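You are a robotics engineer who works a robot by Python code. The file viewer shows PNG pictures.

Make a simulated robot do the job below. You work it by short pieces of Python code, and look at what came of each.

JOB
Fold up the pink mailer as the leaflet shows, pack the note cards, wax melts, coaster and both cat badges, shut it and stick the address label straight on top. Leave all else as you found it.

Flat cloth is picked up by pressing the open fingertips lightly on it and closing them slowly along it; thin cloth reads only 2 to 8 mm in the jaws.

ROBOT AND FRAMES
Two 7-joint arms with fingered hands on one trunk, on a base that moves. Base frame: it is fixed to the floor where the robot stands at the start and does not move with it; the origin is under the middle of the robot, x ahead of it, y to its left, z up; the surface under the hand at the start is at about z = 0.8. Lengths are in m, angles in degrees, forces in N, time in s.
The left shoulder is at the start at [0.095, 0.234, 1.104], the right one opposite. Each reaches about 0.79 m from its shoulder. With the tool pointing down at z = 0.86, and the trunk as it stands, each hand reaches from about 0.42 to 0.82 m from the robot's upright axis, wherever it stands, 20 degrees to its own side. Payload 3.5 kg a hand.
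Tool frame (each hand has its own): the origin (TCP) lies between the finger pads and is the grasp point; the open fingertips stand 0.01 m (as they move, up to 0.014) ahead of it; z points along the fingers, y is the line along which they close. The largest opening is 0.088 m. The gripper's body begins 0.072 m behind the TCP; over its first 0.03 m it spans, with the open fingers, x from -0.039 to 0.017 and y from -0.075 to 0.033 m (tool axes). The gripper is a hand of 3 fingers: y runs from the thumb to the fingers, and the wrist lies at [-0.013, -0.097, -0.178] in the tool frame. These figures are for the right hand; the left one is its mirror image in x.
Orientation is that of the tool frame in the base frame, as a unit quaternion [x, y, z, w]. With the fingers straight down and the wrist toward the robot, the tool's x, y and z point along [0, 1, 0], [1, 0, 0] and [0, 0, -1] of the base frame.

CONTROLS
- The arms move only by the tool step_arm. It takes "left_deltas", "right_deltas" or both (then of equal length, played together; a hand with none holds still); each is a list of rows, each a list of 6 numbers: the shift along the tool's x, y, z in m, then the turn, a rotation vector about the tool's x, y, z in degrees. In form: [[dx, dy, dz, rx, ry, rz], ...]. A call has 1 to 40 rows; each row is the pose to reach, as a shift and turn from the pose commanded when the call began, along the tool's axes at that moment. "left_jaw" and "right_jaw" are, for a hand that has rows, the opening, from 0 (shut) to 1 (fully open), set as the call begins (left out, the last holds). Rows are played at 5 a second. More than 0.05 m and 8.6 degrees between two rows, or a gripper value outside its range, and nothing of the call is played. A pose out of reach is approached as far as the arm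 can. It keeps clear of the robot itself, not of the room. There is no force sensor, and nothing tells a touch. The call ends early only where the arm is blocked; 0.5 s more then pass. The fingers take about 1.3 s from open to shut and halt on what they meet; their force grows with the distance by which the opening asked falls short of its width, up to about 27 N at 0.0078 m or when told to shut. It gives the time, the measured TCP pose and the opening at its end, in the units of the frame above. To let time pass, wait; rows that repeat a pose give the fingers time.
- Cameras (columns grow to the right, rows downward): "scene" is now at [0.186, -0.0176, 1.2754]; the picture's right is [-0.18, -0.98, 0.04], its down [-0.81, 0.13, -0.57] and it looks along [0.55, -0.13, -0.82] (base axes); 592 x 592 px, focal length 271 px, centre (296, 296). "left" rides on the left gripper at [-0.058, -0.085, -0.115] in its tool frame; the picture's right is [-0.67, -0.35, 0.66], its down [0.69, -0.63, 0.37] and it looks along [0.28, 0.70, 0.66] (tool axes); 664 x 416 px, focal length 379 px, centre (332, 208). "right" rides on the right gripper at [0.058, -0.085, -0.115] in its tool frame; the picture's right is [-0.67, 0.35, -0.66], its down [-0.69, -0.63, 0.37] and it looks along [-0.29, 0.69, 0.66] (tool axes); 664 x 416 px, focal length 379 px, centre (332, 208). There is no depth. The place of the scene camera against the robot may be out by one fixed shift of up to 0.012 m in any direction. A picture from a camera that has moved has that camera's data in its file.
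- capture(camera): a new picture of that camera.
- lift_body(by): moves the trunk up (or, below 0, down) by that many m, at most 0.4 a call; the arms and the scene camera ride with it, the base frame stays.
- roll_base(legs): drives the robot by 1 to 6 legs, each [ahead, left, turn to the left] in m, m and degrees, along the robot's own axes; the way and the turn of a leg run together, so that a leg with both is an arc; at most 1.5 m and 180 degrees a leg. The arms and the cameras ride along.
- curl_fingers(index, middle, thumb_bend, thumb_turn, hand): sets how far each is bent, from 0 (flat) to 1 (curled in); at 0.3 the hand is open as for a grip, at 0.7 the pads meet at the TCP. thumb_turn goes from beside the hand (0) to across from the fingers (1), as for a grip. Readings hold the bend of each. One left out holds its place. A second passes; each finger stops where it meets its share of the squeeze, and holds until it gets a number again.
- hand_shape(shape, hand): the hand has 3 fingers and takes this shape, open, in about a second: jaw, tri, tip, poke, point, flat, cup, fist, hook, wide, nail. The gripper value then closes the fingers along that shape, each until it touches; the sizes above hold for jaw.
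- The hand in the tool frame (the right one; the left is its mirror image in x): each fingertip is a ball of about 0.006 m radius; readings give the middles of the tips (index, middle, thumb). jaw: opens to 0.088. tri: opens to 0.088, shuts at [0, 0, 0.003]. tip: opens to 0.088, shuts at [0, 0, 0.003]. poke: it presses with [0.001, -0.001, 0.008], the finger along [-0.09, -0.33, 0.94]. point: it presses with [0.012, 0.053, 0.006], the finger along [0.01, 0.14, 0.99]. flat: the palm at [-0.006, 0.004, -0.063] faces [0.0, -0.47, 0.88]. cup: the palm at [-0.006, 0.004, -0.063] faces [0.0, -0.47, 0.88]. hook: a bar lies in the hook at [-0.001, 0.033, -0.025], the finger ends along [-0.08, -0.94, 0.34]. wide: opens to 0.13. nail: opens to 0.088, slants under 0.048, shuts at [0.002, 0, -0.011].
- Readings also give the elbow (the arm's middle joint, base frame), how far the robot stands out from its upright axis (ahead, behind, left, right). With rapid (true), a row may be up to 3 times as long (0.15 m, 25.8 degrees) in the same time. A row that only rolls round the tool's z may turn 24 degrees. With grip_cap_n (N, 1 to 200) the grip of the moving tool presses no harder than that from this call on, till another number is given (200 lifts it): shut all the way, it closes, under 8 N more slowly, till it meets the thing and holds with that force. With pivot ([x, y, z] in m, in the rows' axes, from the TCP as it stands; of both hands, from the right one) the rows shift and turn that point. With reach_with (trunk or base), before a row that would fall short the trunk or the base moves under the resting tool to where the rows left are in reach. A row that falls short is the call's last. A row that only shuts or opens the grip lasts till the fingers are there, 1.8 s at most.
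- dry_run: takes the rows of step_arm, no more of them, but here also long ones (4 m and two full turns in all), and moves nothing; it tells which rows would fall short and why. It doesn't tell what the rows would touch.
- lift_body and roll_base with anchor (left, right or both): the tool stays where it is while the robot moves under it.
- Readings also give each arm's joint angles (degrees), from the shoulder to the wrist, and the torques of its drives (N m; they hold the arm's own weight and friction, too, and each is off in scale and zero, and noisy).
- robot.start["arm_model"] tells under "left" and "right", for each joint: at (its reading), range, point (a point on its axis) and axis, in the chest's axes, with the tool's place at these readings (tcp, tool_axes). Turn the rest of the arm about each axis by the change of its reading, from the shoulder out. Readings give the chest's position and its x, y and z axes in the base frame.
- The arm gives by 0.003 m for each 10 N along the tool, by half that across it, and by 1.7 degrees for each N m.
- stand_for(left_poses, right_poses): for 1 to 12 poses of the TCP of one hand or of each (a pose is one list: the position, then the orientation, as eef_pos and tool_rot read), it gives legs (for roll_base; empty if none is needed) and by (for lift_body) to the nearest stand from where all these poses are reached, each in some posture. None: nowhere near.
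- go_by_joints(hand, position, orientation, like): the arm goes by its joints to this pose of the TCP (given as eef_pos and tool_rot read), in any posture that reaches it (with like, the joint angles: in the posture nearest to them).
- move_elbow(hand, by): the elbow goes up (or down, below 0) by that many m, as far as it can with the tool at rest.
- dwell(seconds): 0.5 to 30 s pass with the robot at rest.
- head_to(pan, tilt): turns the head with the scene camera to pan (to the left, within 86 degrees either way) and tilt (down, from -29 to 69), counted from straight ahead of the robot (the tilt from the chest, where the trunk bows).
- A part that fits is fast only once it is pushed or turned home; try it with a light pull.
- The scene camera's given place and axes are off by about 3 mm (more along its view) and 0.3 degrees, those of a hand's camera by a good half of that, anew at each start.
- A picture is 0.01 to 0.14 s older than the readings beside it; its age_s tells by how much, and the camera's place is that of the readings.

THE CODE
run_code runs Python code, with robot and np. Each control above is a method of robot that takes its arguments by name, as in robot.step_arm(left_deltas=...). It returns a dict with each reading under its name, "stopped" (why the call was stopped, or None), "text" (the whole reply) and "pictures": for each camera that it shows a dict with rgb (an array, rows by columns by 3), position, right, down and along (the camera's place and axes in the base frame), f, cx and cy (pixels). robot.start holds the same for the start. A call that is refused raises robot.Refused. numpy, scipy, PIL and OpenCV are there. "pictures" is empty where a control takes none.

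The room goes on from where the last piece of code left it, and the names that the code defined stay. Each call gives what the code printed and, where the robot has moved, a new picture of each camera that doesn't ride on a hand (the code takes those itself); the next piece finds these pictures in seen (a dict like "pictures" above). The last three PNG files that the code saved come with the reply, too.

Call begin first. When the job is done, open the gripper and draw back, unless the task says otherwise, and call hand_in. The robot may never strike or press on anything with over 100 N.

Request:
begin()

```text
The code runs in /workdir/runs/start0.
time_s: 0.0
left_eef_pos: [0.4181, 0.0981, 0.9678]
left_tool_rot: [0.707, 0.708, -0.001, -0.001]
left_opening: 0.0875
left_shape: jaw
left_bend: [0.3, 0.3, 0.3, 0.97]
left_fingertips: [[-0.0051, 0.0486, 0.002], [0.0093, 0.0499, 0.0032], [-0.0005, -0.0489, 0.001]]
left_joint angles: [94.4, 58.7, -63.6, 139.4, 105.1, -121.7, 140.4]
left_joint torques: [10.32, 4.24, 5.17, -1.3, -0.12, -0.12, 0.07]
left_elbow: [0.3461, 0.3997, 1.1352]
right_eef_pos: [0.4729, -0.2996, 1.0913]
right_tool_rot: [0.707, 0.707, 0.001, -0.001]
right_opening: 0.0875
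right_shape: jaw
right_bend: [0.3, 0.3, 0.3, 0.97]
right_fingertips: [[0.0048, 0.0492, 0.0018], [-0.0089, 0.0499, 0.0031], [0.0003, -0.0501, 0.0011]]
right_joint angles: [82.2, 96.5, -39.0, 121.7, -122.6, 99.0, -159.9]
right_joint torques: [7.06, 5.34, 4.55, -2.03, -0.25, -0.21, 0.0]
right_elbow: [0.1888, -0.5089, 1.1789]
trunk travel left (down, up): [-0.175, 0.28]
robot x, y, heading: [0.0013, 0.0008, -0.0]
stands out: [0.538, 0.23, 0.458, 0.58]
chest position: [0.0358, -0.0008, 1.0955]
chest axes: [[0.9781, 0.0001, -0.2081], [0.0, 1.0, 0.0007], [0.2081, -0.0007, 0.9781]]
head pan, tilt: [-10.6, 43.6]
at 0 s; pictures: scene
```

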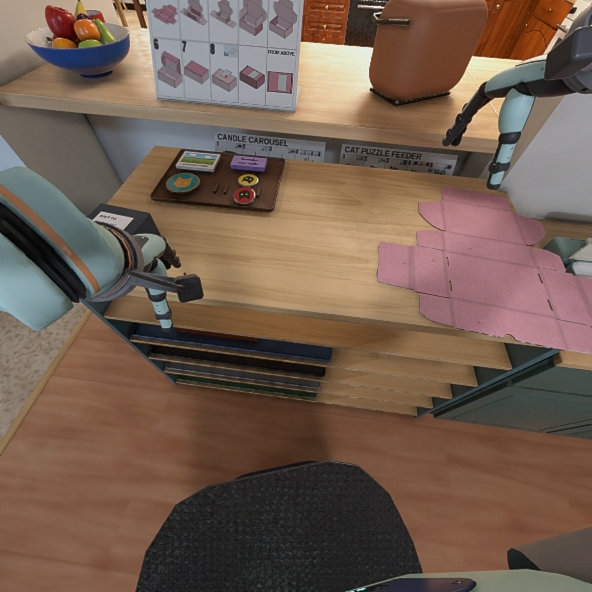

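```python
from PIL import Image
import os, json
print(os.getcwd())
print({k:(v if k not in('pictures',) else None) for k,v in robot.start.items() if k!='text'})
def save(p,name,scale=1,crop=None):
    im=Image.fromarray(p['rgb'])
    if crop: im=im.crop(crop)
    if scale!=1: im=im.resize((int(im.width*scale),int(im.height*scale)),Image.LANCZOS)
    im.save(name)
r=robot.capture(camera='left'); save(r['pictures']['left'],'l.png')
r=robot.capture(camera='right'); save(r['pictures']['right'],'r.png')
print(r['text'])
r=robot.head_to(pan=10,tilt=15)
r=robot.capture(camera='scene'); save(r['pictures']['scene'],'s.png',2)
```

```text
/workdir/runs/start0
{'stopped': None, 'time_s': 0.0, 'left_eef_pos': [0.4181, 0.0981, 0.9678], 'left_tool_rot': [0.707, 0.708, -0.001, -0.001], 'left_opening': 0.0875, 'left_shape': 'jaw', 'left_bend': [0.3, 0.3, 0.3, 0.97], 'left_fingertips': [[-0.0051, 0.0486, 0.002], [0.0093, 0.0499, 0.0032], [-0.0005, -0.0489, 0.001]], 'left_joint angles': [94.4, 58.7, -63.6, 139.4, 105.1, -121.7, 140.4], 'left_joint torques': [10.32, 4.24, 5.17, -1.3, -0.12, -0.12, 0.07], 'left_elbow': [0.3461, 0.3997, 1.1352], 'right_eef_pos': [0.4729, -0.2996, 1.0913], 'right_tool_rot': [0.707, 0.707, 0.001, -0.001], 'right_opening': 0.0875, 'right_shape': 'jaw', 'right_bend': [0.3, 0.3, 0.3, 0.97], 'right_fingertips': [[0.0048, 0.0492, 0.0018], [-0.0089, 0.0499, 0.0031], [0.0003, -0.0501, 0.0011]], 'right_joint angles': [82.2, 96.5, -39.0, 121.7, -122.6, 99.0, -159.9], 'right_joint torques': [7.06, 5.34, 4.55, -2.03, -0.25, -0.21, 0.0], 'right_elbow': [0.1888, -0.5089, 1.1789], 'trunk travel left (down, up)': [-0.175, 0.28], 'robot x, y, heading': [0.0013, 0.0008, -0.0], 'stands out': [0.538, 0.23, 0.458, 0.58], 'chest position': [0.0358, -0.0008, 1.0955], 'chest axes':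 [[0.9781, 0.0001, -0.2081], [0.0, 1.0, 0.0007], [0.2081, -0.0007, 0.9781]], 'head pan, tilt': [-10.6, 43.6], 'pictures': None, 'arm_model': {'left': {'at': [94.35, 58.73, -63.64, 139.44, 105.11, -121.65, 140.38], 'range': [[-66.0, 170.0], [-23.0, 147.0], [-147.0, 147.0], [2.0, 144.0], [-164.0, 164.0], [-164.0, 164.0], [-172.0, 172.0]], 'point': [[0.0362, 0.1738, 0.0005], [0.056, 0.2349, 0.021], [0.1233, 0.2906, 0.0438], [0.2966, 0.398, 0.1048], [0.3042, 0.3028, 0.114], [0.2646, 0.1125, 0.1109], [0.3062, 0.1125, 0.0749]], 'axis': [[0.0008, -0.9555, -0.2949], [-0.0791, -0.294, 0.9525], [-0.7455, -0.6169, -0.2523], [0.3647, -0.0608, -0.9291], [0.2037, 0.9789, 0.0159], [-0.74, 0.6664, -0.0912], [-0.7563, 0.0003, 0.6542]], 'slides': [False, False, False, False, False, False, False], 'tcp': [0.3967, 0.0997, -0.0425], 'tool_axes': [[-0.0007, 1.0, -0.0013], [0.9777, 0.0009, 0.2103], [0.2103, -0.0011, -0.9776]]}, 'right': {'at': [82.19, 96.53, -38.99, 121.69, -122.56, 98.97, -159.88], 'range': [[-66.0, 170.0], [-23.0, 147.0], [-147.0, 147.0], [2.0, 144.0], [-164.0, 164.0], [-164.0, 164.0], [-172.0, 172.0]], 'point': [[0.0361, -0.1722, 0.0008], [0.0558, -0.2345, 0.0173], [0.0723, -0.32, 0.0415], [0.1314, -0.5104, 0.1159], [0.1937, -0.4589, 0.1676], [0.2935, -0.3103, 0.2433], [0.3351, -0.3103, 0.2073]], 'axis': [[-0.0011, -0.9551, 0.2962], [-0.1327, -0.2934, -0.9467], [0.1822, -0.9461, 0.2677], [-0.6737, 0.0782, 0.7349], [0.5136, 0.7645, 0.3896], [0.1831, 0.813, -0.5528], [0.7561, -0.0001, -0.6545]], 'slides': [False, False, False, False, False, False, False], 'tcp': [0.4256, -0.2977, 0.0898], 'tool_axes': [[-0.0001, 1.0, -0.0003], [0.9777, 0.0001, 0.2099], [0.2099, -0.0002, -0.9777]]}}}
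taken
at 1 s; pictures: scene, l.png, r.png, s.png
```

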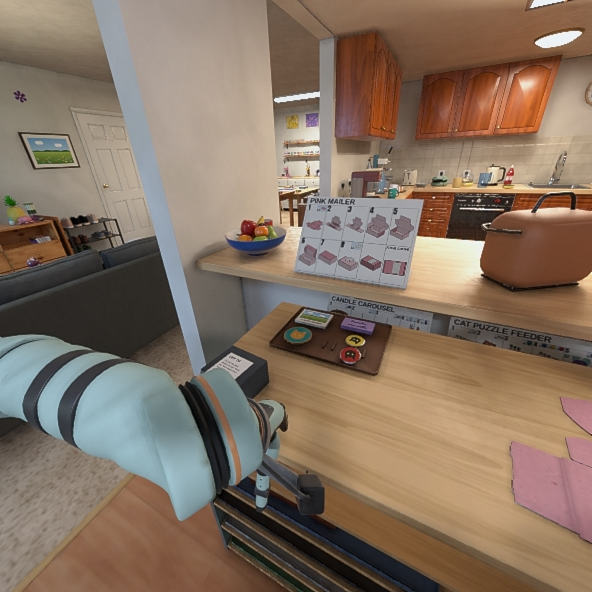

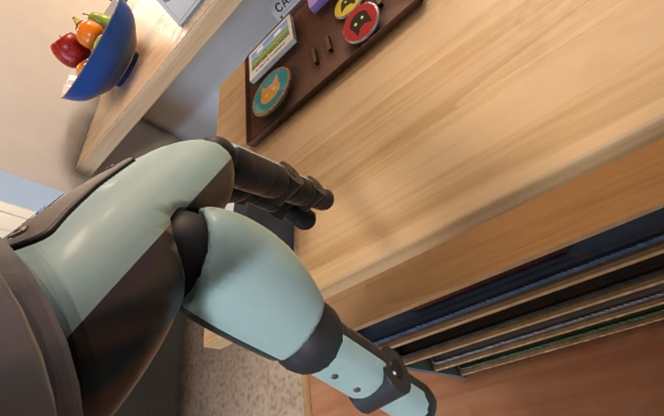

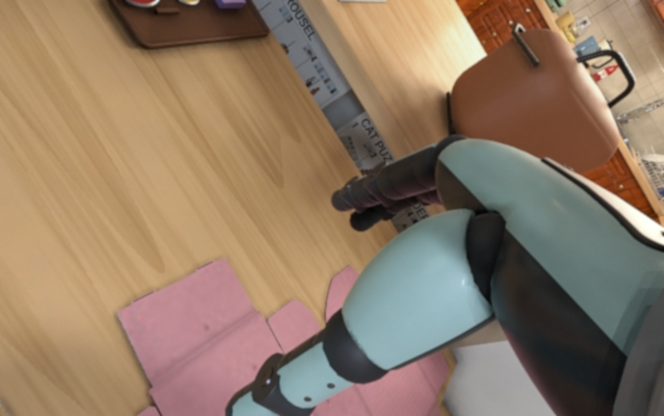

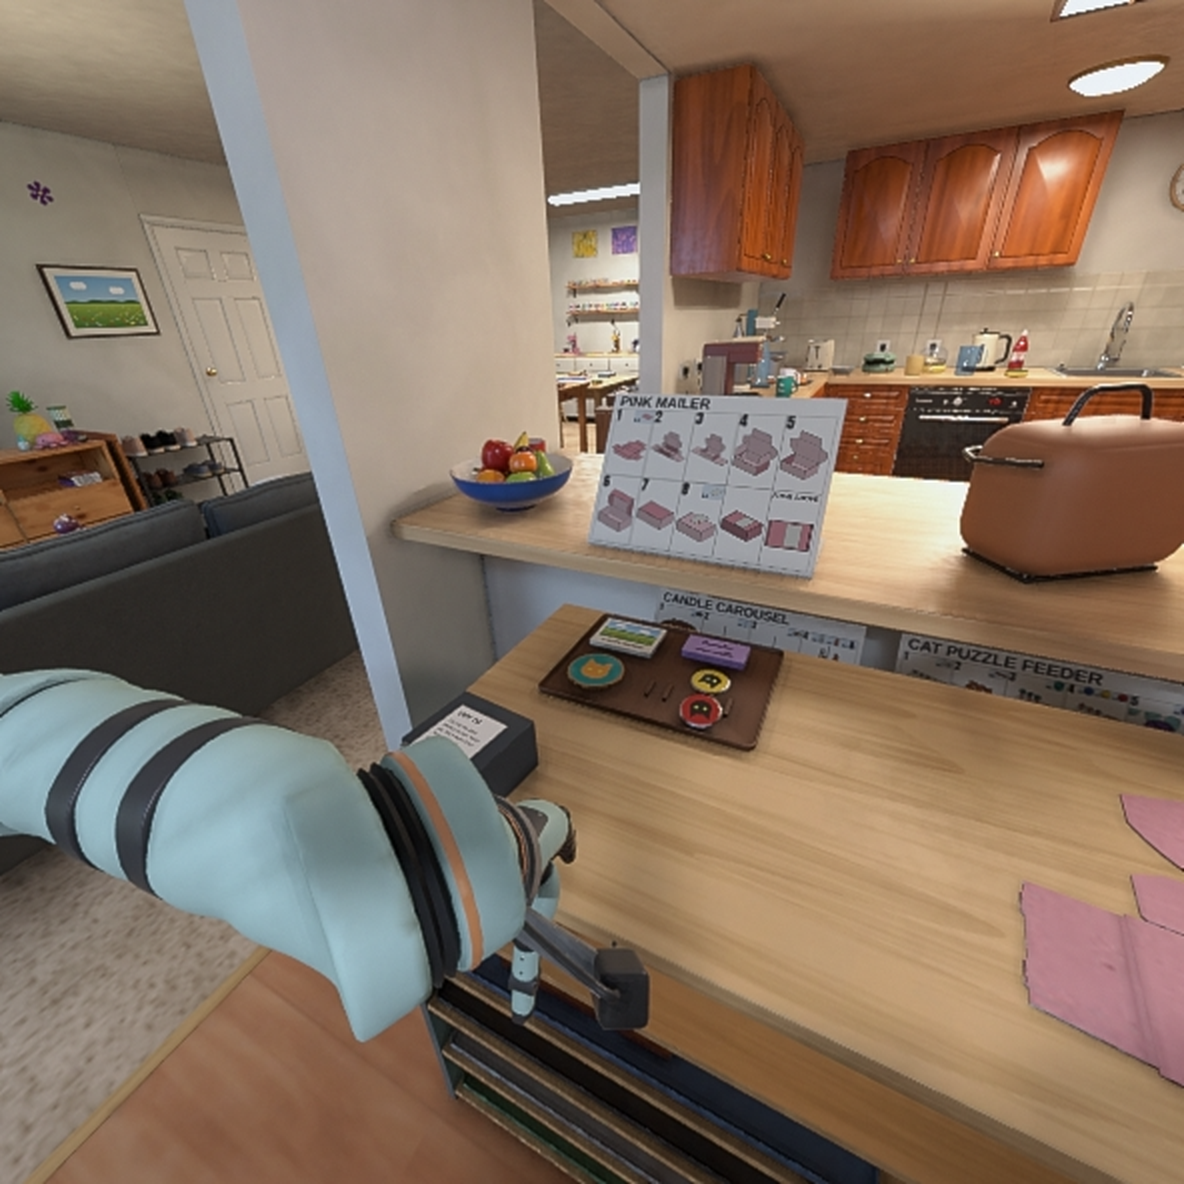

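```python
import time
from scipy.spatial.transform import Rotation as Rot, Slerp
import cv2
np.set_printoptions(precision=4,suppress=True,linewidth=150)
def ray(p,u,v):
    d=np.array(p['along'])+np.array(p['right'])*(u-p['cx'])/p['f']+np.array(p['down'])*(v-p['cy'])/p['f']
    return np.array(p['position']),d/np.linalg.norm(d)
def onz(p,u,v,z):
    o,d=ray(p,u,v); return o+d*(z-o[2])/d[2]
def proj(p,X):
    d=np.array(X)-np.array(p['position']); z=d@np.array(p['along'])
    return np.array([p['cx']+p['f']*(d@np.array(p['right']))/z,p['cy']+p['f']*(d@np.array(p['down']))/z])
def tri(*obs):
    A=np.zeros((3,3));b=np.zeros(3)
    for p,u,v in obs:
        o,d=ray(p,u,v);M=np.eye(3)-np.outer(d,d);A+=M;b+=M@o
    X=np.linalg.solve(A,b)
    return X,[np.round(proj(p,X)-[u,v],1) for p,u,v in obs]
s0=robot.start['pictures']['scene']; s1=r['pictures']['scene']
print({k:v for k,v in s0.items() if k!='rgb'});print({k:v for k,v in s1.items() if k!='rgb'})
for uv in [(156,99),(297,110),(378,243),(377,282),(150,197),(273,210),(286,158),(420,321),(445,188),(100,310),(500,338)]:
    print(uv,onz(s0,*uv,0.8))
r=robot.head_to(pan=-35,tilt=45)
r=robot.capture(camera='scene'); s2=r['pictures']['scene'];save(s2,'s.png',2)
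```

```text
{'position': array([ 0.186 , -0.0176,  1.2754]), 'right': array([-0.1794, -0.9831,  0.0375]), 'down': array([-0.8142,  0.1269, -0.5666]), 'along': array([ 0.5522, -0.1321, -0.8231]), 'f': 271.4, 'cx': 296.0, 'cy': 296.0, 'age_s': 0.016}
{'position': array([0.21  , 0.0171, 1.3214]), 'right': array([ 0.1678, -0.9851, -0.0364]), 'down': array([-0.4508, -0.0439, -0.8915]), 'along': array([ 0.8767,  0.166 , -0.4515]), 'f': 271.4, 'cx': 296.0, 'cy': 296.0, 'age_s': 0.016}
(156, 99) [1.5485 0.2943 0.8   ]
(297, 110) [ 1.3996 -0.2612  0.8   ]
(378, 243) [ 0.6315 -0.3254  0.8   ]
(377, 282) [ 0.5144 -0.28    0.8   ]
(150, 197) [0.8922 0.2441 0.8   ]
(273, 210) [ 0.7927 -0.083   0.8   ]
(286, 158) [ 1.0482 -0.1598  0.8   ]
(420, 321) [ 0.405  -0.3331  0.8   ]
(445, 188) [ 0.8267 -0.6127  0.8   ]
(100, 310) [0.5318 0.2983 0.8   ]
(500, 338) [ 0.3429 -0.4762  0.8   ]
at 3 s; pictures: scene, s.png
```

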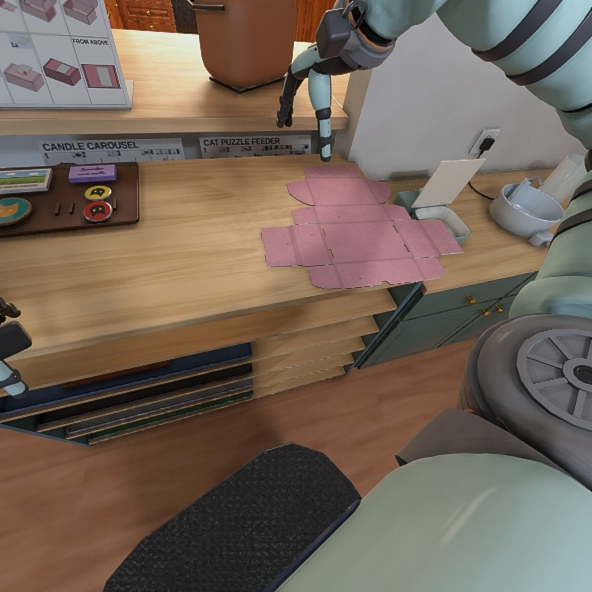

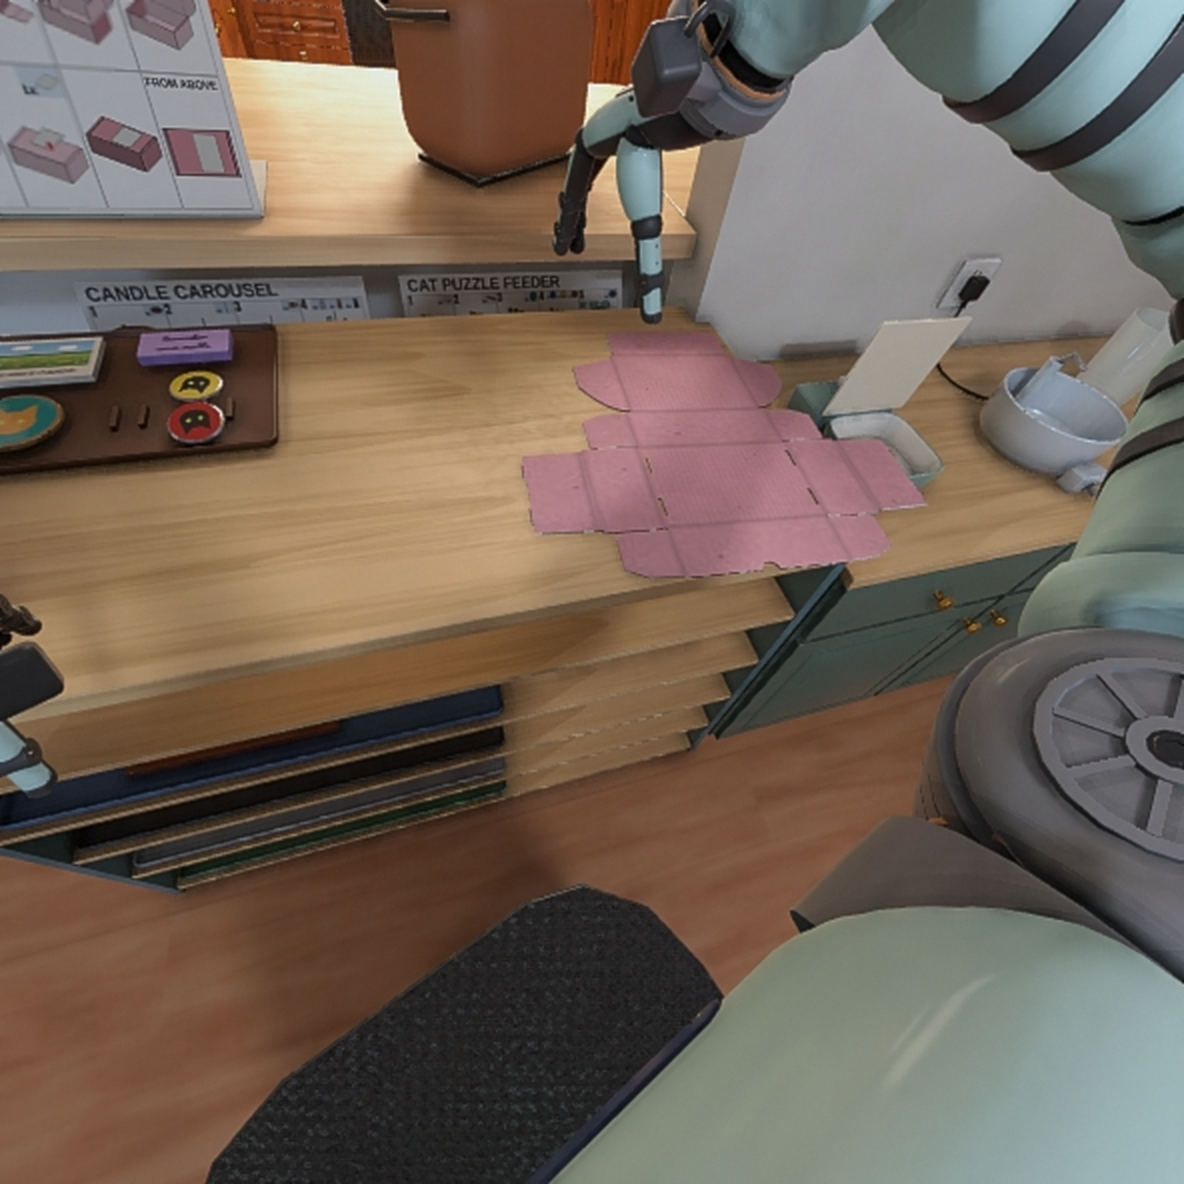

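```python
from PIL import ImageDraw
def ortho(p,z,xr,yr,res=0.001,name=None,grid=0.05,marks=[]):
    xs=np.arange(xr[1],xr[0],-res); ys=np.arange(yr[1],yr[0],-res)
    X,Y=np.meshgrid(xs,ys,indexing='ij')
    D=np.stack([X,Y,np.full_like(X,z)],-1)-np.array(p['position'])
    zz=D@np.array(p['along'])
    u=p['cx']+p['f']*(D@np.array(p['right']))/zz; v=p['cy']+p['f']*(D@np.array(p['down']))/zz
    u[zz<=0]=-10
    im=cv2.remap(np.ascontiguousarray(p['rgb']),(u-0.5).astype(np.float32),(v-0.5).astype(np.float32),cv2.INTER_CUBIC)
    I=Image.fromarray(im); d=ImageDraw.Draw(I,'RGBA')
    if grid:
        for x in np.arange(np.ceil(xr[0]/grid)*grid,xr[1],grid):
            rr=(xr[1]-x)/res; d.line([(0,rr),(I.width,rr)],fill=(0,0,255,70)); d.text((2,rr),'%.2f'%x,fill=(255,255,255,255))
        for y in np.arange(np.ceil(yr[0]/grid)*grid,yr[1],grid):
            cc=(yr[1]-y)/res; d.line([(cc,0),(cc,I.height)],fill=(0,0,255,70)); d.text((cc+2,2),'%.2f'%y,fill=(255,255,255,255))
    for m in marks:
        rr=(xr[1]-m[0])/res;cc=(yr[1]-m[1])/res; d.ellipse([cc-3,rr-3,cc+3,rr+3],outline=(0,255,0,255))
    if name: I.save(name)
    return I
ortho(s0,0.8,(0.25,1.15),(-0.8,0.55),0.00125,'a.png',0.1)
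ortho(s2,0.8,(0.2,1.0),(-1.0,0.1),0.001,'b.png',0.1)
print(tri((s0,156,99),(s1,294.5,272)), tri((s0,297,110),(s1,406,289),(s2,132,108)))
```

```text
(array([1.0975, 0.189 , 0.9589]), [array([ 0.5, -0.7]), array([-0.5,  0.4])]) (array([ 1.025 , -0.183 ,  0.9443]), [array([-1.1,  1. ]), array([ 0.8, -0.1]), array([ 0.1, -0.8])])
at 3 s; pictures: a.png, b.png
```

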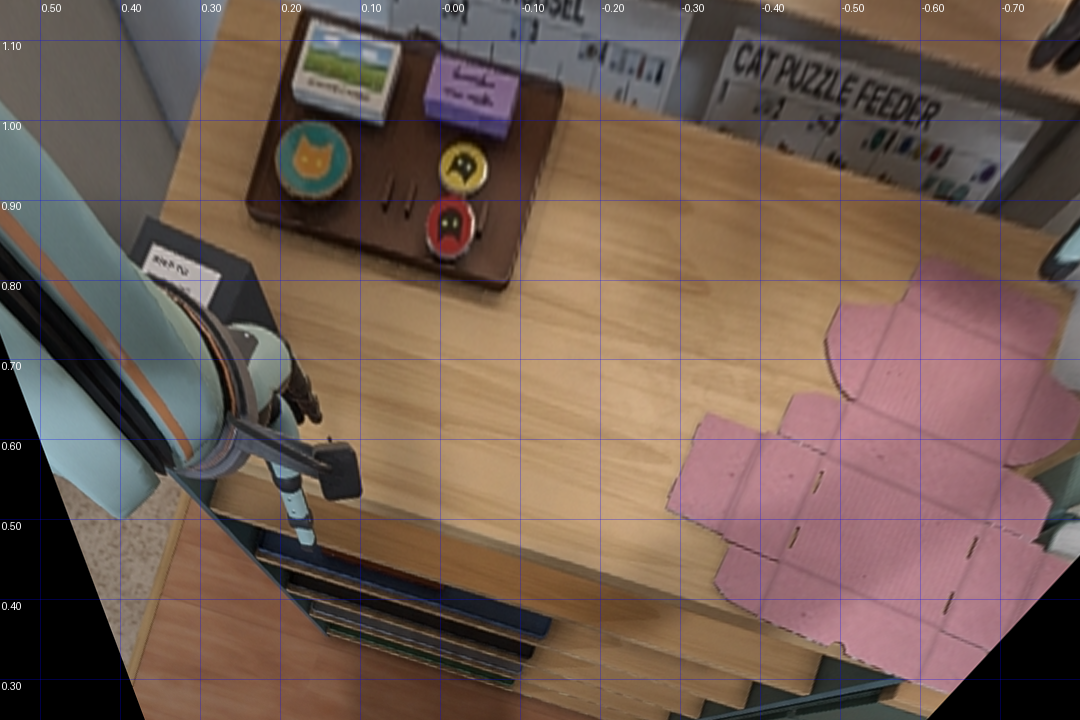

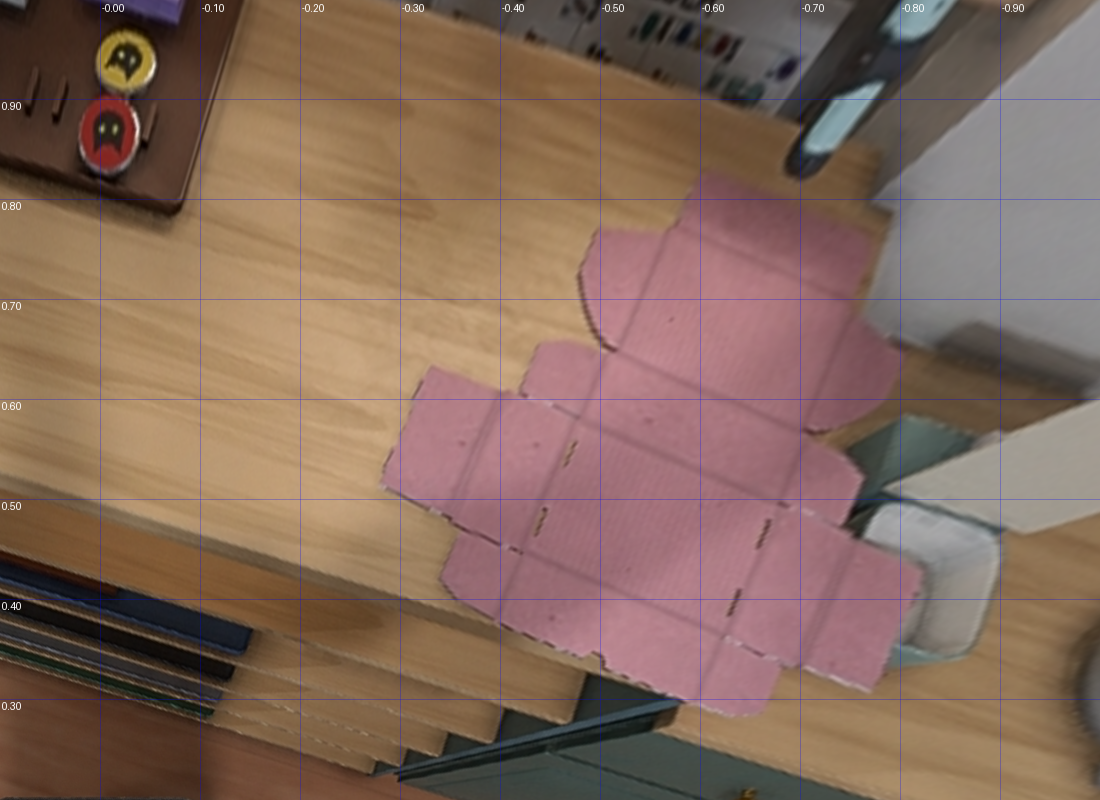

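```python
S={'last':r}
CMD={}
def upd(r):
    S['last']=r; return r
def meas(h):
    r=S['last']; return np.array(r[h+'_eef_pos']),Rot.from_quat(r[h+'_tool_rot']).as_matrix()
def sync(*hs):
    for h in (hs or ('left','right')): CMD[h]=meas(h)
sync()
def rows_from(h,poses):
    p0,R0=CMD[h]
    return [list(map(float,np.r_[R0.T@(p-p0),np.degrees(Rot.from_matrix(R0.T@R).as_rotvec())])) for p,R in poses]
def nsteps(a,b,v,w):
    d=np.linalg.norm(b[0]-a[0]); an=np.degrees(Rot.from_matrix(a[1].T@b[1]).magnitude())
    return max(1,int(np.ceil(d/v-1e-6)),int(np.ceil(an/w-1e-6)))
def interp(a,b,n):
    rv=Rot.from_matrix(a[1].T@b[1]).as_rotvec()
    return [(a[0]+(b[0]-a[0])*k/n,a[1]@Rot.from_rotvec(rv*k/n).as_matrix()) for k in range(1,n+1)]
def play(L=None,R=None,lj=None,rj=None,quiet=False,**kw):
    n=max(len(L or []),len(R or []))
    if L: L=L+[L[-1]]*(n-len(L))
    if R: R=R+[R[-1]]*(n-len(R))
    for i in range(0,n,40):
        a=dict(kw)
        if L:
            a['left_deltas']=rows_from('left',L[i:i+40])
            if lj is not None: a['left_jaw']=lj
        if R:
            a['right_deltas']=rows_from('right',R[i:i+40])
            if rj is not None: a['right_jaw']=rj
        r=upd(robot.step_arm(**a))
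        if L: CMD['left']=L[min(i+39,n-1)]
        if R: CMD['right']=R[min(i+39,n-1)]
        if r['stopped']:
            print('STOPPED:',r['stopped']); print(r['text'][:600]); sync(*[h for h,x in (('left',L),('right',R)) if x]); break
    if not quiet:
        for h,x in (('left',L),('right',R)):
            if x: report(h,x[-1])
    return r
def report(h,t=None):
    p,Rm=meas(h); t=t or CMD[h]
    print(h,'T-pos',toT(p),'err(T,mm)',np.round(TR.T@(p-t[0])*1000,1),'ang %.1f'%np.degrees(Rot.from_matrix(Rm.T@t[1]).magnitude()),'open',S['last'][h+'_opening'])
TA=-15.5
TR=Rot.from_euler('z',TA,degrees=True).as_matrix()
def toT(p): return TR.T@np.array(p)
def frT(p): return TR@np.array(p,float)
R0=np.array([[0,1,0],[1,0,0],[0,0,-1]],float).T
def Rx(a): return Rot.from_euler('x',a,degrees=True).as_matrix()
def Ry(a): return Rot.from_euler('y',a,degrees=True).as_matrix()
def Rz(a): return Rot.from_euler('z',a,degrees=True).as_matrix()
def P(p,R=None):  # pose given in the table frame
    return (frT(p),TR@(R0 if R is None else R))
def path(h,ways,v=0.03,w=7):
    out=[];a=CMD[h]
    for b in ways:
        out+=interp(a,b,nsteps(a,b,v,w));a=b
    return out
def mv(h,*ways,v=0.03,w=7,jaw=None,hold=0,**kw):
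    ps=path(h,ways,v,w); ps+= [ps[-1]]*hold
    return play(L=ps,lj=jaw,**kw) if h=='left' else play(R=ps,rj=jaw,**kw)
def cap(c,name=None,scale=1):
    r=upd(robot.capture(camera=c)) if False else robot.capture(camera=c)
    p=r['pictures'][c]
    if name: save(p,name,scale)
    return p
upd(robot.dwell(seconds=0.5)); sync()
p,Rm=CMD['left']
r=mv('left',(p+[0,0.1,0.1],Rm))
print(r['text']); print(r['pictures'].keys())
r=upd(robot.roll_base(legs=[[0,0,-15.5]])); sync(); print(r['text'])
r=upd(robot.head_to(pan=0,tilt=35))
```

```text
Traceback (most recent call last):
  File "code4", line 10, in <module>
    sync()
    ~~~~^^
  File "code4", line 9, in sync
    for h in (hs or ('left','right')): CMD[h]=meas(h)
                                              ~~~~^^^
  File "code4", line 7, in meas
    r=S['last']; return np.array(r[h+'_eef_pos']),Rot.from_quat(r[h+'_tool_rot']).as_matrix()
                                 ~^^^^^^^^^^^^^^
KeyError: 'left_eef_pos'
at 3 s; pictures: none, as the robot has not moved
```

```python
S={'last':robot.dwell(seconds=0.5)}
CMD={}
sync()
def rows_from(h,poses):
    p0,R0=CMD[h]
    return [list(map(float,np.r_[R0.T@(p-p0),np.degrees(Rot.from_matrix(R0.T@R).as_rotvec())])) for p,R in poses]
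def nsteps(a,b,v,w):
    d=np.linalg.norm(b[0]-a[0]); an=np.degrees(Rot.from_matrix(a[1].T@b[1]).magnitude())
    return max(1,int(np.ceil(d/v-1e-6)),int(np.ceil(an/w-1e-6)))
def interp(a,b,n):
    rv=Rot.from_matrix(a[1].T@b[1]).as_rotvec()
    return [(a[0]+(b[0]-a[0])*k/n,a[1]@Rot.from_rotvec(rv*k/n).as_matrix()) for k in range(1,n+1)]
def play(L=None,R=None,lj=None,rj=None,quiet=False,**kw):
    n=max(len(L or []),len(R or []))
    if L: L=L+[L[-1]]*(n-len(L))
    if R: R=R+[R[-1]]*(n-len(R))
    for i in range(0,n,40):
        a=dict(kw)
        if L:
            a['left_deltas']=rows_from('left',L[i:i+40])
            if lj is not None: a['left_jaw']=lj
        if R:
            a['right_deltas']=rows_from('right',R[i:i+40])
            if rj is not None: a['right_jaw']=rj
        r=upd(robot.step_arm(**a))
        if L: CMD['left']=L[min(i+39,n-1)]
        if R: CMD['right']=R[min(i+39,n-1)]
        if r['stopped']:
            print('STOPPED:',r['stopped']); sync(*[h for h,x in (('left',L),('right',R)) if x]); break
    if not quiet:
        for h,x in (('left',L),('right',R)):
            if x: report(h,x[-1])
    return r
def report(h,t=None):
    p,Rm=meas(h); t=t or CMD[h]
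    print(h,'T-pos',toT(p),'err(T,mm)',np.round(TR.T@(p-t[0])*1000,1),'ang %.1f'%np.degrees(Rot.from_matrix(Rm.T@t[1]).magnitude()),'open',S['last'][h+'_opening'])
TA=-15.5
TR=Rot.from_euler('z',TA,degrees=True).as_matrix()
def toT(p): return TR.T@np.array(p)
def frT(p): return TR@np.array(p,float)
RD=np.array([[0,1,0],[1,0,0],[0,0,-1]],float).T
def Rx(a): return Rot.from_euler('x',a,degrees=True).as_matrix()
def Ry(a): return Rot.from_euler('y',a,degrees=True).as_matrix()
def Rz(a): return Rot.from_euler('z',a,degrees=True).as_matrix()
def P(p,R=None):  # pose given in the table frame
    return (frT(p),TR@(RD if R is None else R))
def path(h,ways,v=0.03,w=7):
    out=[];a=CMD[h]
    for b in ways:
        out+=interp(a,b,nsteps(a,b,v,w));a=b
    return out
def mv(h,*ways,v=0.03,w=7,jaw=None,hold=0,**kw):
    ps=path(h,ways,v,w); ps+= [ps[-1]]*hold
    return play(L=ps,lj=jaw,**kw) if h=='left' else play(R=ps,rj=jaw,**kw)
def cap(c,name=None,scale=1):
    p=robot.capture(camera=c)['pictures'][c]
    if name: save(p,name,scale)
    return p
p,Rm=CMD['left']
r=mv('left',(p+[0,0.1,0.1],Rm))
print(r['text']); print(r['pictures'].keys())
r=upd(robot.roll_base(legs=[[0,0,-15.5]])); sync(); print(r['text'])
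r=upd(robot.head_to(pan=0,tilt=35))
```

```text
left T-pos [0.3476 0.3046 1.0683] err(T,mm) [-1.9  2.   0.3] ang 0.2 open 0.0875
time_s: 5.5
left_eef_pos: [0.4164, 0.2006, 1.0683]
left_tool_rot: [0.707, 0.707, -0.001, -0.001]
left_opening: 0.0875
left_shape: jaw
left_bend: [0.3, 0.3, 0.3, 0.97]
left_fingertips: [[-0.0051, 0.0486, 0.002], [0.0093, 0.0499, 0.0032], [-0.0005, -0.0489, 0.001]]
left_joint angles: [94.9, 85.1, -45.4, 137.7, 122.6, -113.0, 113.3]
left_joint torques: [7.98, 5.02, 4.33, -2.32, -0.07, -0.02, 0.0]
left_elbow: [0.2462, 0.4818, 1.1832]
right_eef_pos: [0.4735, -0.2985, 1.0912]
right_tool_rot: [0.707, 0.707, 0.001, -0.001]
right_opening: 0.0876
right_shape: jaw
right_bend: [0.3, 0.3, 0.3, 0.97]
right_fingertips: [[0.0048, 0.0492, 0.0018], [-0.0089, 0.0499, 0.0031], [0.0003, -0.0501, 0.0011]]
right_joint angles: [83.3, 96.8, -39.9, 121.6, -122.2, 98.9, -159.9]
right_joint torques: [6.92, 4.68, 4.4, -2.32, -0.29, -0.2, 0.0]
right_elbow: [0.1888, -0.5089, 1.1789]
left joints allow a turn about the tool's z of: [100.0, -40.0]
trunk travel left (down, up): [-0.175, 0.28]
robot x, y, heading: [0.0013, 0.0008, -0.0]
stands out: [0.538, 0.23, 0.547, 0.58]
chest position: [0.0354, -0.0005, 1.0931]
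chest axes: [[0.9777, 0.0001, -0.2099], [0.0, 1.0, 0.0003], [0.2099, -0.0002, 0.9777]]
head pan, tilt: [-35.0, 45.0]
dict_keys([])
time_s: 6.6
left_eef_pos: [0.4544, 0.0812, 1.0687]
left_tool_rot: [0.795, 0.607, 0.001, -0.003]
left_opening: 0.0875
left_shape: jaw
left_bend: [0.3, 0.3, 0.3, 0.97]
left_fingertips: [[-0.0051, 0.0486, 0.002], [0.0093, 0.0499, 0.0032], [-0.0005, -0.0489, 0.001]]
left_joint angles: [94.9, 85.0, -45.5, 137.7, 122.7, -113.1, 113.4]
left_joint torques: [7.41, 4.51, 4.59, -3.17, -0.18, 0.04, -0.03]
left_elbow: [0.3649, 0.4012, 1.1837]
right_eef_pos: [0.3776, -0.4137, 1.091]
right_tool_rot: [0.795, 0.606, 0.001, -0.001]
right_opening: 0.0876
right_shape: jaw
right_bend: [0.3, 0.3, 0.3, 0.97]
right_fingertips: [[0.0048, 0.0492, 0.0018], [-0.0089, 0.0499, 0.0031], [0.0003, -0.0501, 0.0011]]
right_joint angles: [83.3, 96.8, -39.8, 121.6, -122.1, 98.8, -159.9]
right_joint torques: [6.83, 4.76, 4.32, -2.3, -0.29, -0.17, -0.02]
right_elbow: [0.0453, -0.5412, 1.1789]
trunk travel left (down, up): [-0.173, 0.281]
robot x, y, heading: [0.0009, -0.0023, -15.2]
stands out: [0.538, 0.262, 0.545, 0.581]
chest position: [0.0336, -0.0113, 1.0931]
chest axes: [[0.9431, -0.2581, -0.2098], [0.2643, 0.9645, 0.0015], [0.2019, -0.0568, 0.9777]]
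head pan, tilt: [-35.0, 45.0]
at 8 s; pictures: scene
```

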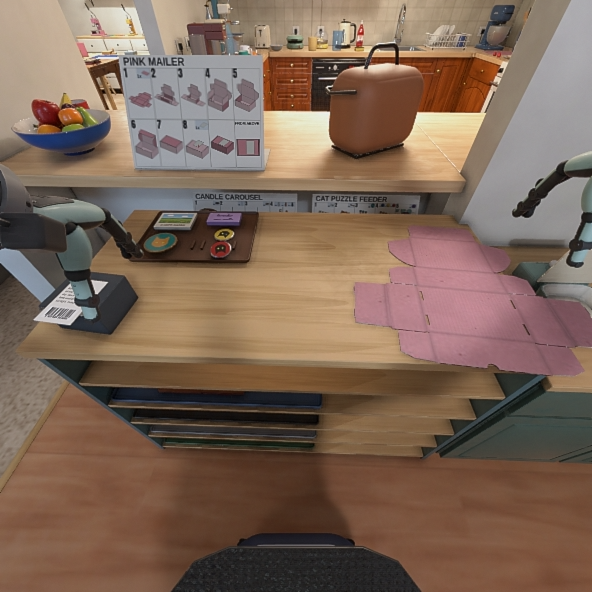

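```python
def Tp(p):
    q=dict(p)
    for k in('position','right','down','along'): q[k]=TR.T@np.array(p[k])
    return q
s3=seen['scene']
for uv in [(20,354),(200,363),(400,370),(135,210),(450,215),(240,547),(355,547)]: print(uv,onz(s3,*uv,0.8))
a=onz(s3,20,353,0.8);b=onz(s3,380,365,0.8);print(np.degrees(np.arctan2(*(a-b)[[0,1]])))
a=onz(s3,135,210,0.8);b=onz(s3,450,215,0.8);print(np.degrees(np.arctan2(*(a-b)[[0,1]])))
ortho(Tp(s3),0.8,(0.35,1.15),(-0.8,0.65),0.00125,'a.png',0.1)
save(s3,'b.png',6,(110,45,280,180))
```

```text
(20, 354) [0.6201 0.4131 0.8   ]
(200, 363) [0.5018 0.0598 0.8   ]
(400, 370) [ 0.3829 -0.3158  0.8   ]
(135, 210) [1.1675 0.2579 0.8   ]
(450, 215) [ 0.8498 -0.7744  0.8   ]
(240, 547) [0.2118 0.0179 0.8   ]
(355, 547) [ 0.1718 -0.1278  0.8   ]
17.491460246328728
17.106052534037794
at 8 s; pictures: a.png, b.png
```

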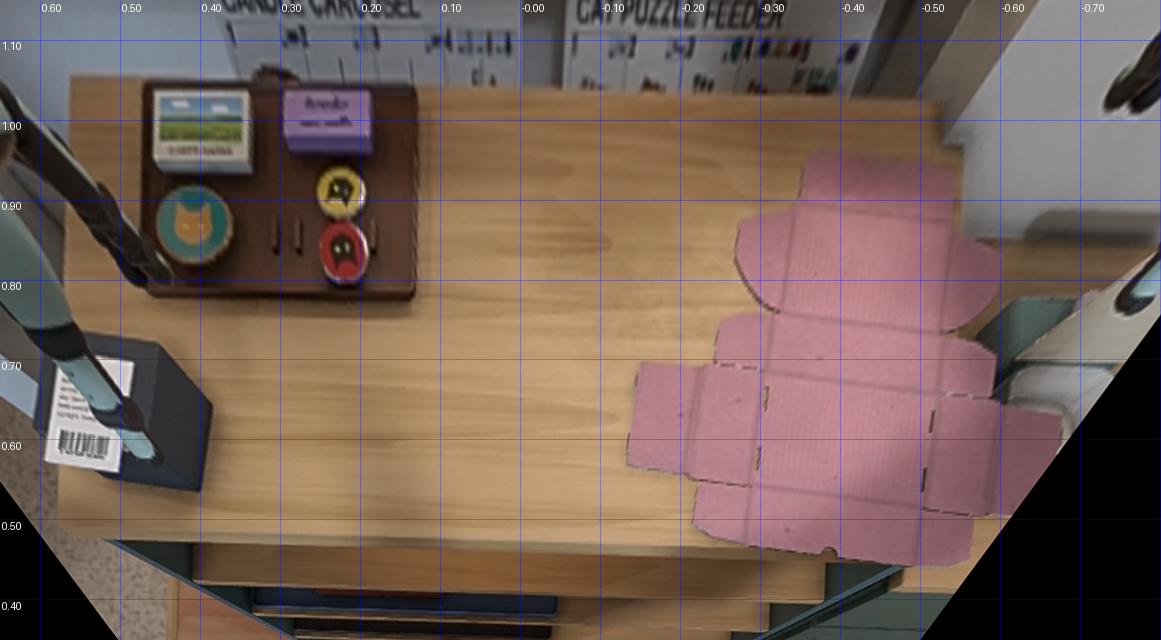

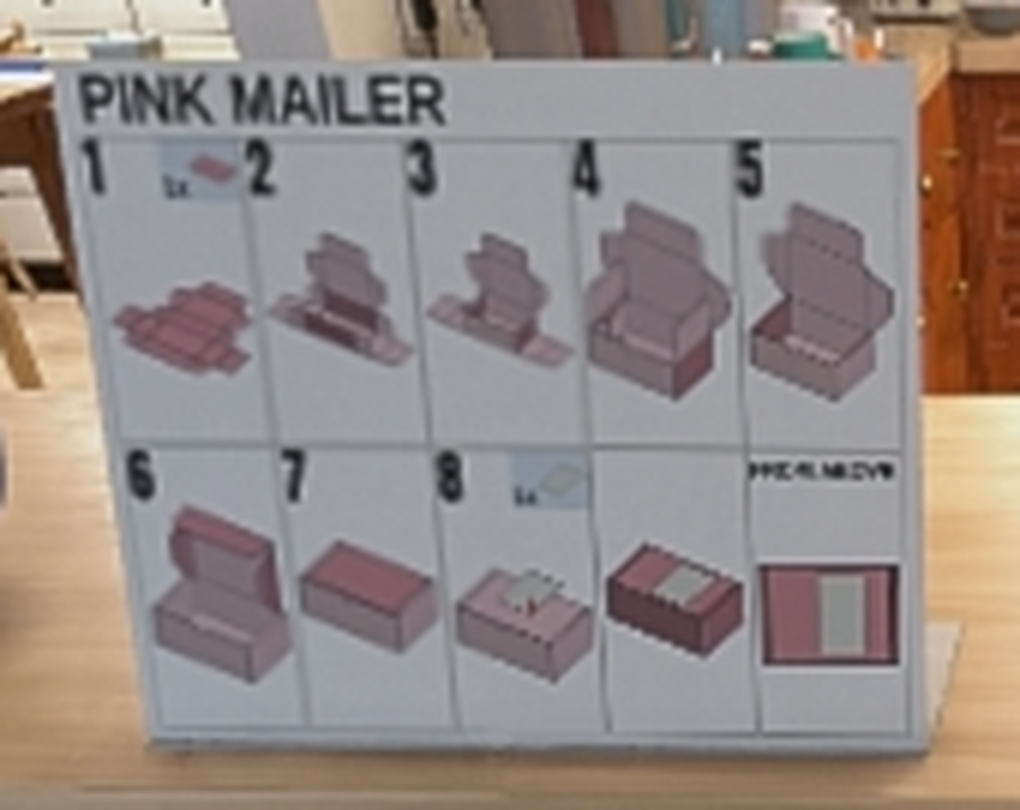

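```python
TA=-17.2; TR=Rz(TA)
r=upd(robot.roll_base(legs=[[0.08,0,-2.0]])); sync(); print(r['robot x, y, heading'],r['stopped'])
upd(robot.hand_shape(shape='fist',hand='left'))
CAMO={'left':np.array([-0.058,-0.085,-0.115]),'right':np.array([0.058,-0.085,-0.115])}
Rt=Ry(-30)@Rz(-15)@RD
print(Rt@[0.28,0.70,0.66])
pt=np.array([0.68,0.33,1.17])-Rt@CAMO['left']; print(pt)
ps=path('left',[P(pt,Rt)])
print(robot.dry_run(left_deltas=rows_from('left',ps))['text'])
```

```text
[0.0796, -0.0239, -17.4] None
[ 0.9783  0.0893 -0.1973]
[0.8216 0.364  1.119 ]
every row is in reach
left fingertips at the last pose, as now bent (base frame): [[0.865, 0.11, 1.156], [0.871, 0.121, 1.156], [0.89, 0.083, 1.141]]
at 11 s; pictures: scene
```

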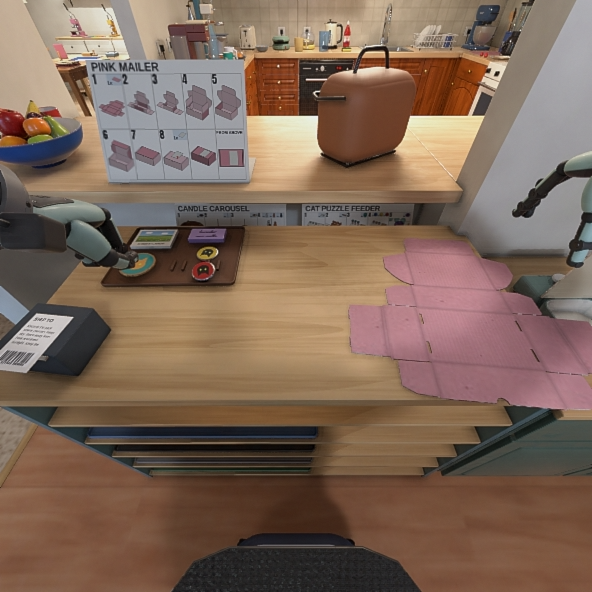

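```python
s4=Tp(seen['scene'])
print(tri((Tp(s3),134.5,168),(s4,106,181),(Tp(s0),156,99)),tri((Tp(s3),264,170),(s4,248,183),(Tp(s0),297,110)),tri((Tp(s3),263,55.5),(s4,245,59.5)))
r=mv('left',P(pt,Rt))
l1=Tp(cap('left','l.png',2))
```

```text
(array([1.0585, 0.5451, 0.9344]), [array([-0.8,  0.1]), array([1.2, 1. ]), array([-0.3, -1.3])]) (array([0.9485, 0.1172, 0.9798]), [array([-0. , -0.4]), array([0.3, 0.4]), array([-0.2, -0.1])]) (array([1.3292, 0.146 , 1.1759]), [array([0.1, 0.2]), array([-0.1, -0.2])])
left T-pos [0.8214 0.3615 1.12  ] err(T,mm) [-0.2 -2.6  1. ] ang 0.5 open 0.0
at 15 s; pictures: scene, l.png
```

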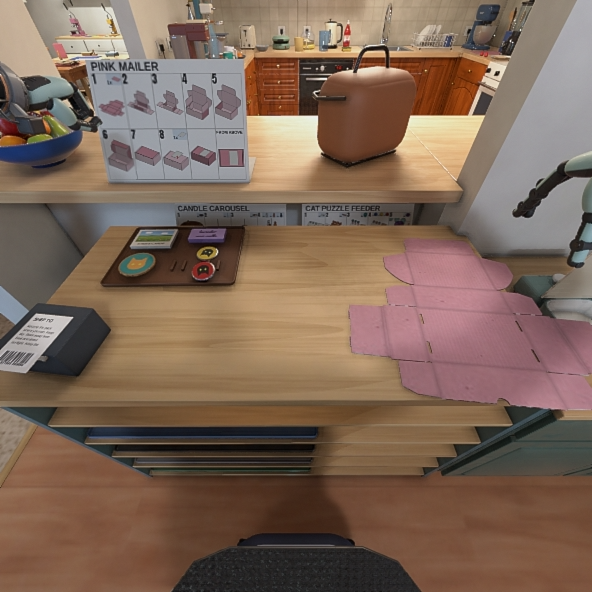

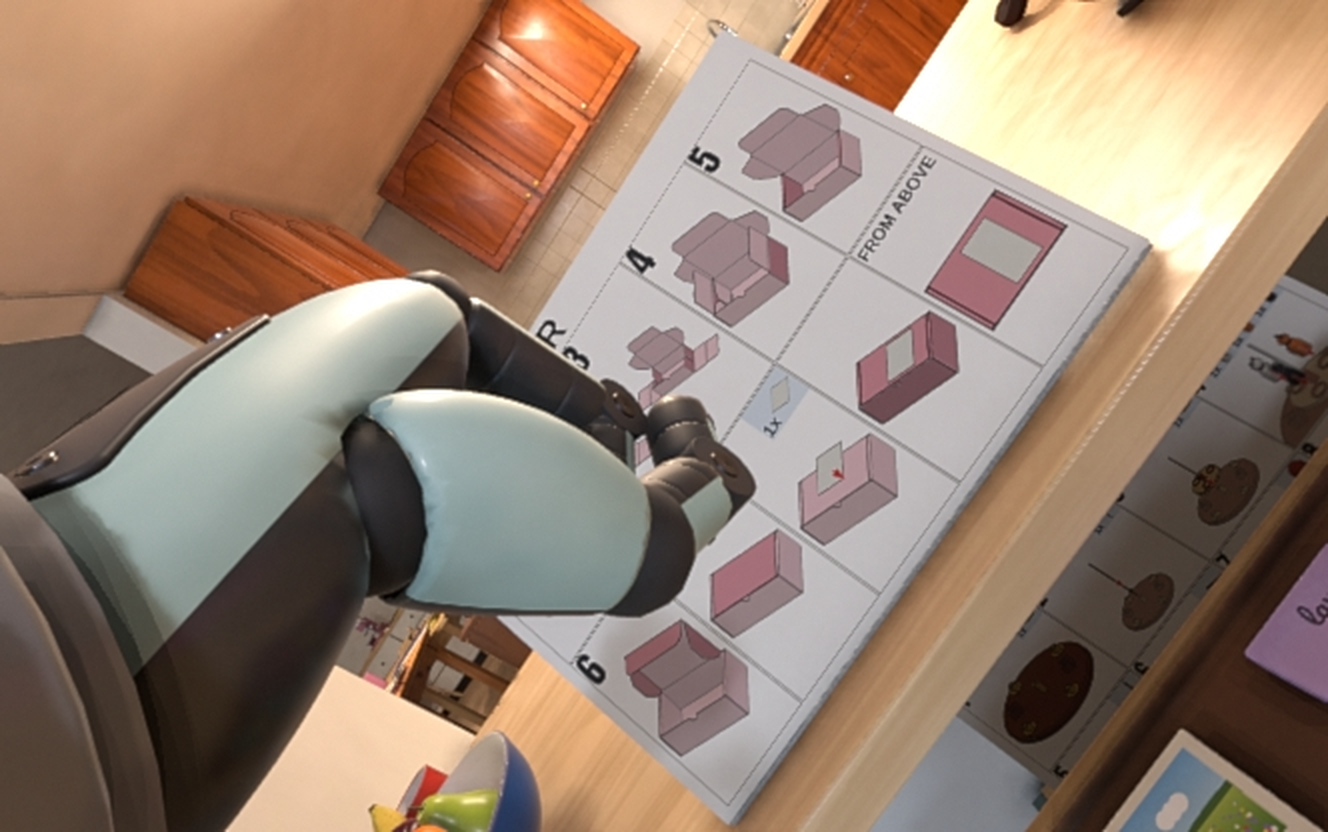

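```python
def virt(p,along,f=900,W=1200,H=900,name=None,up=(0,0,1)):
    a=np.array(along,float);a/=np.linalg.norm(a); rr=np.cross(a,up);rr/=np.linalg.norm(rr);d=np.cross(a,rr)
    U,V=np.meshgrid(np.arange(W)-W/2+.5,np.arange(H)-H/2+.5)
    D=a+U[...,None]/f*rr+V[...,None]/f*d
    zz=D@p['along'];u=p['cx']+p['f']*(D@p['right'])/zz;v=p['cy']+p['f']*(D@p['down'])/zz;u[zz<=0]=-10
    im=cv2.remap(np.ascontiguousarray(p['rgb']),(u-.5).astype(np.float32),(v-.5).astype(np.float32),cv2.INTER_CUBIC)
    if name: Image.fromarray(im).save(name)
    return dict(rgb=im,position=p['position'],right=rr,down=d,along=a,f=f,cx=W/2,cy=H/2)
r=mv('left',P(pt+[0.05,0.12,0.09],Rt))
l2=Tp(cap('left'))
virt(l2,[1,-0.3,-0.45],1200,name='a.png')
r=mv('left',P(pt+[0.05,0.0,0.09],Rt))
l3=Tp(cap('left'))
virt(l3,[1,-0.2,-0.45],1200,name='b.png')
```

```text
left T-pos [0.8544 0.4356 1.1739] err(T,mm) [-17.2 -48.4 -35.1] ang 0.1 open 0.0
left T-pos [0.8509 0.3173 1.1738] err(T,mm) [-20.7 -46.7 -35.2] ang 0.1 open 0.0
at 18 s; pictures: scene, a.png, b.png
```

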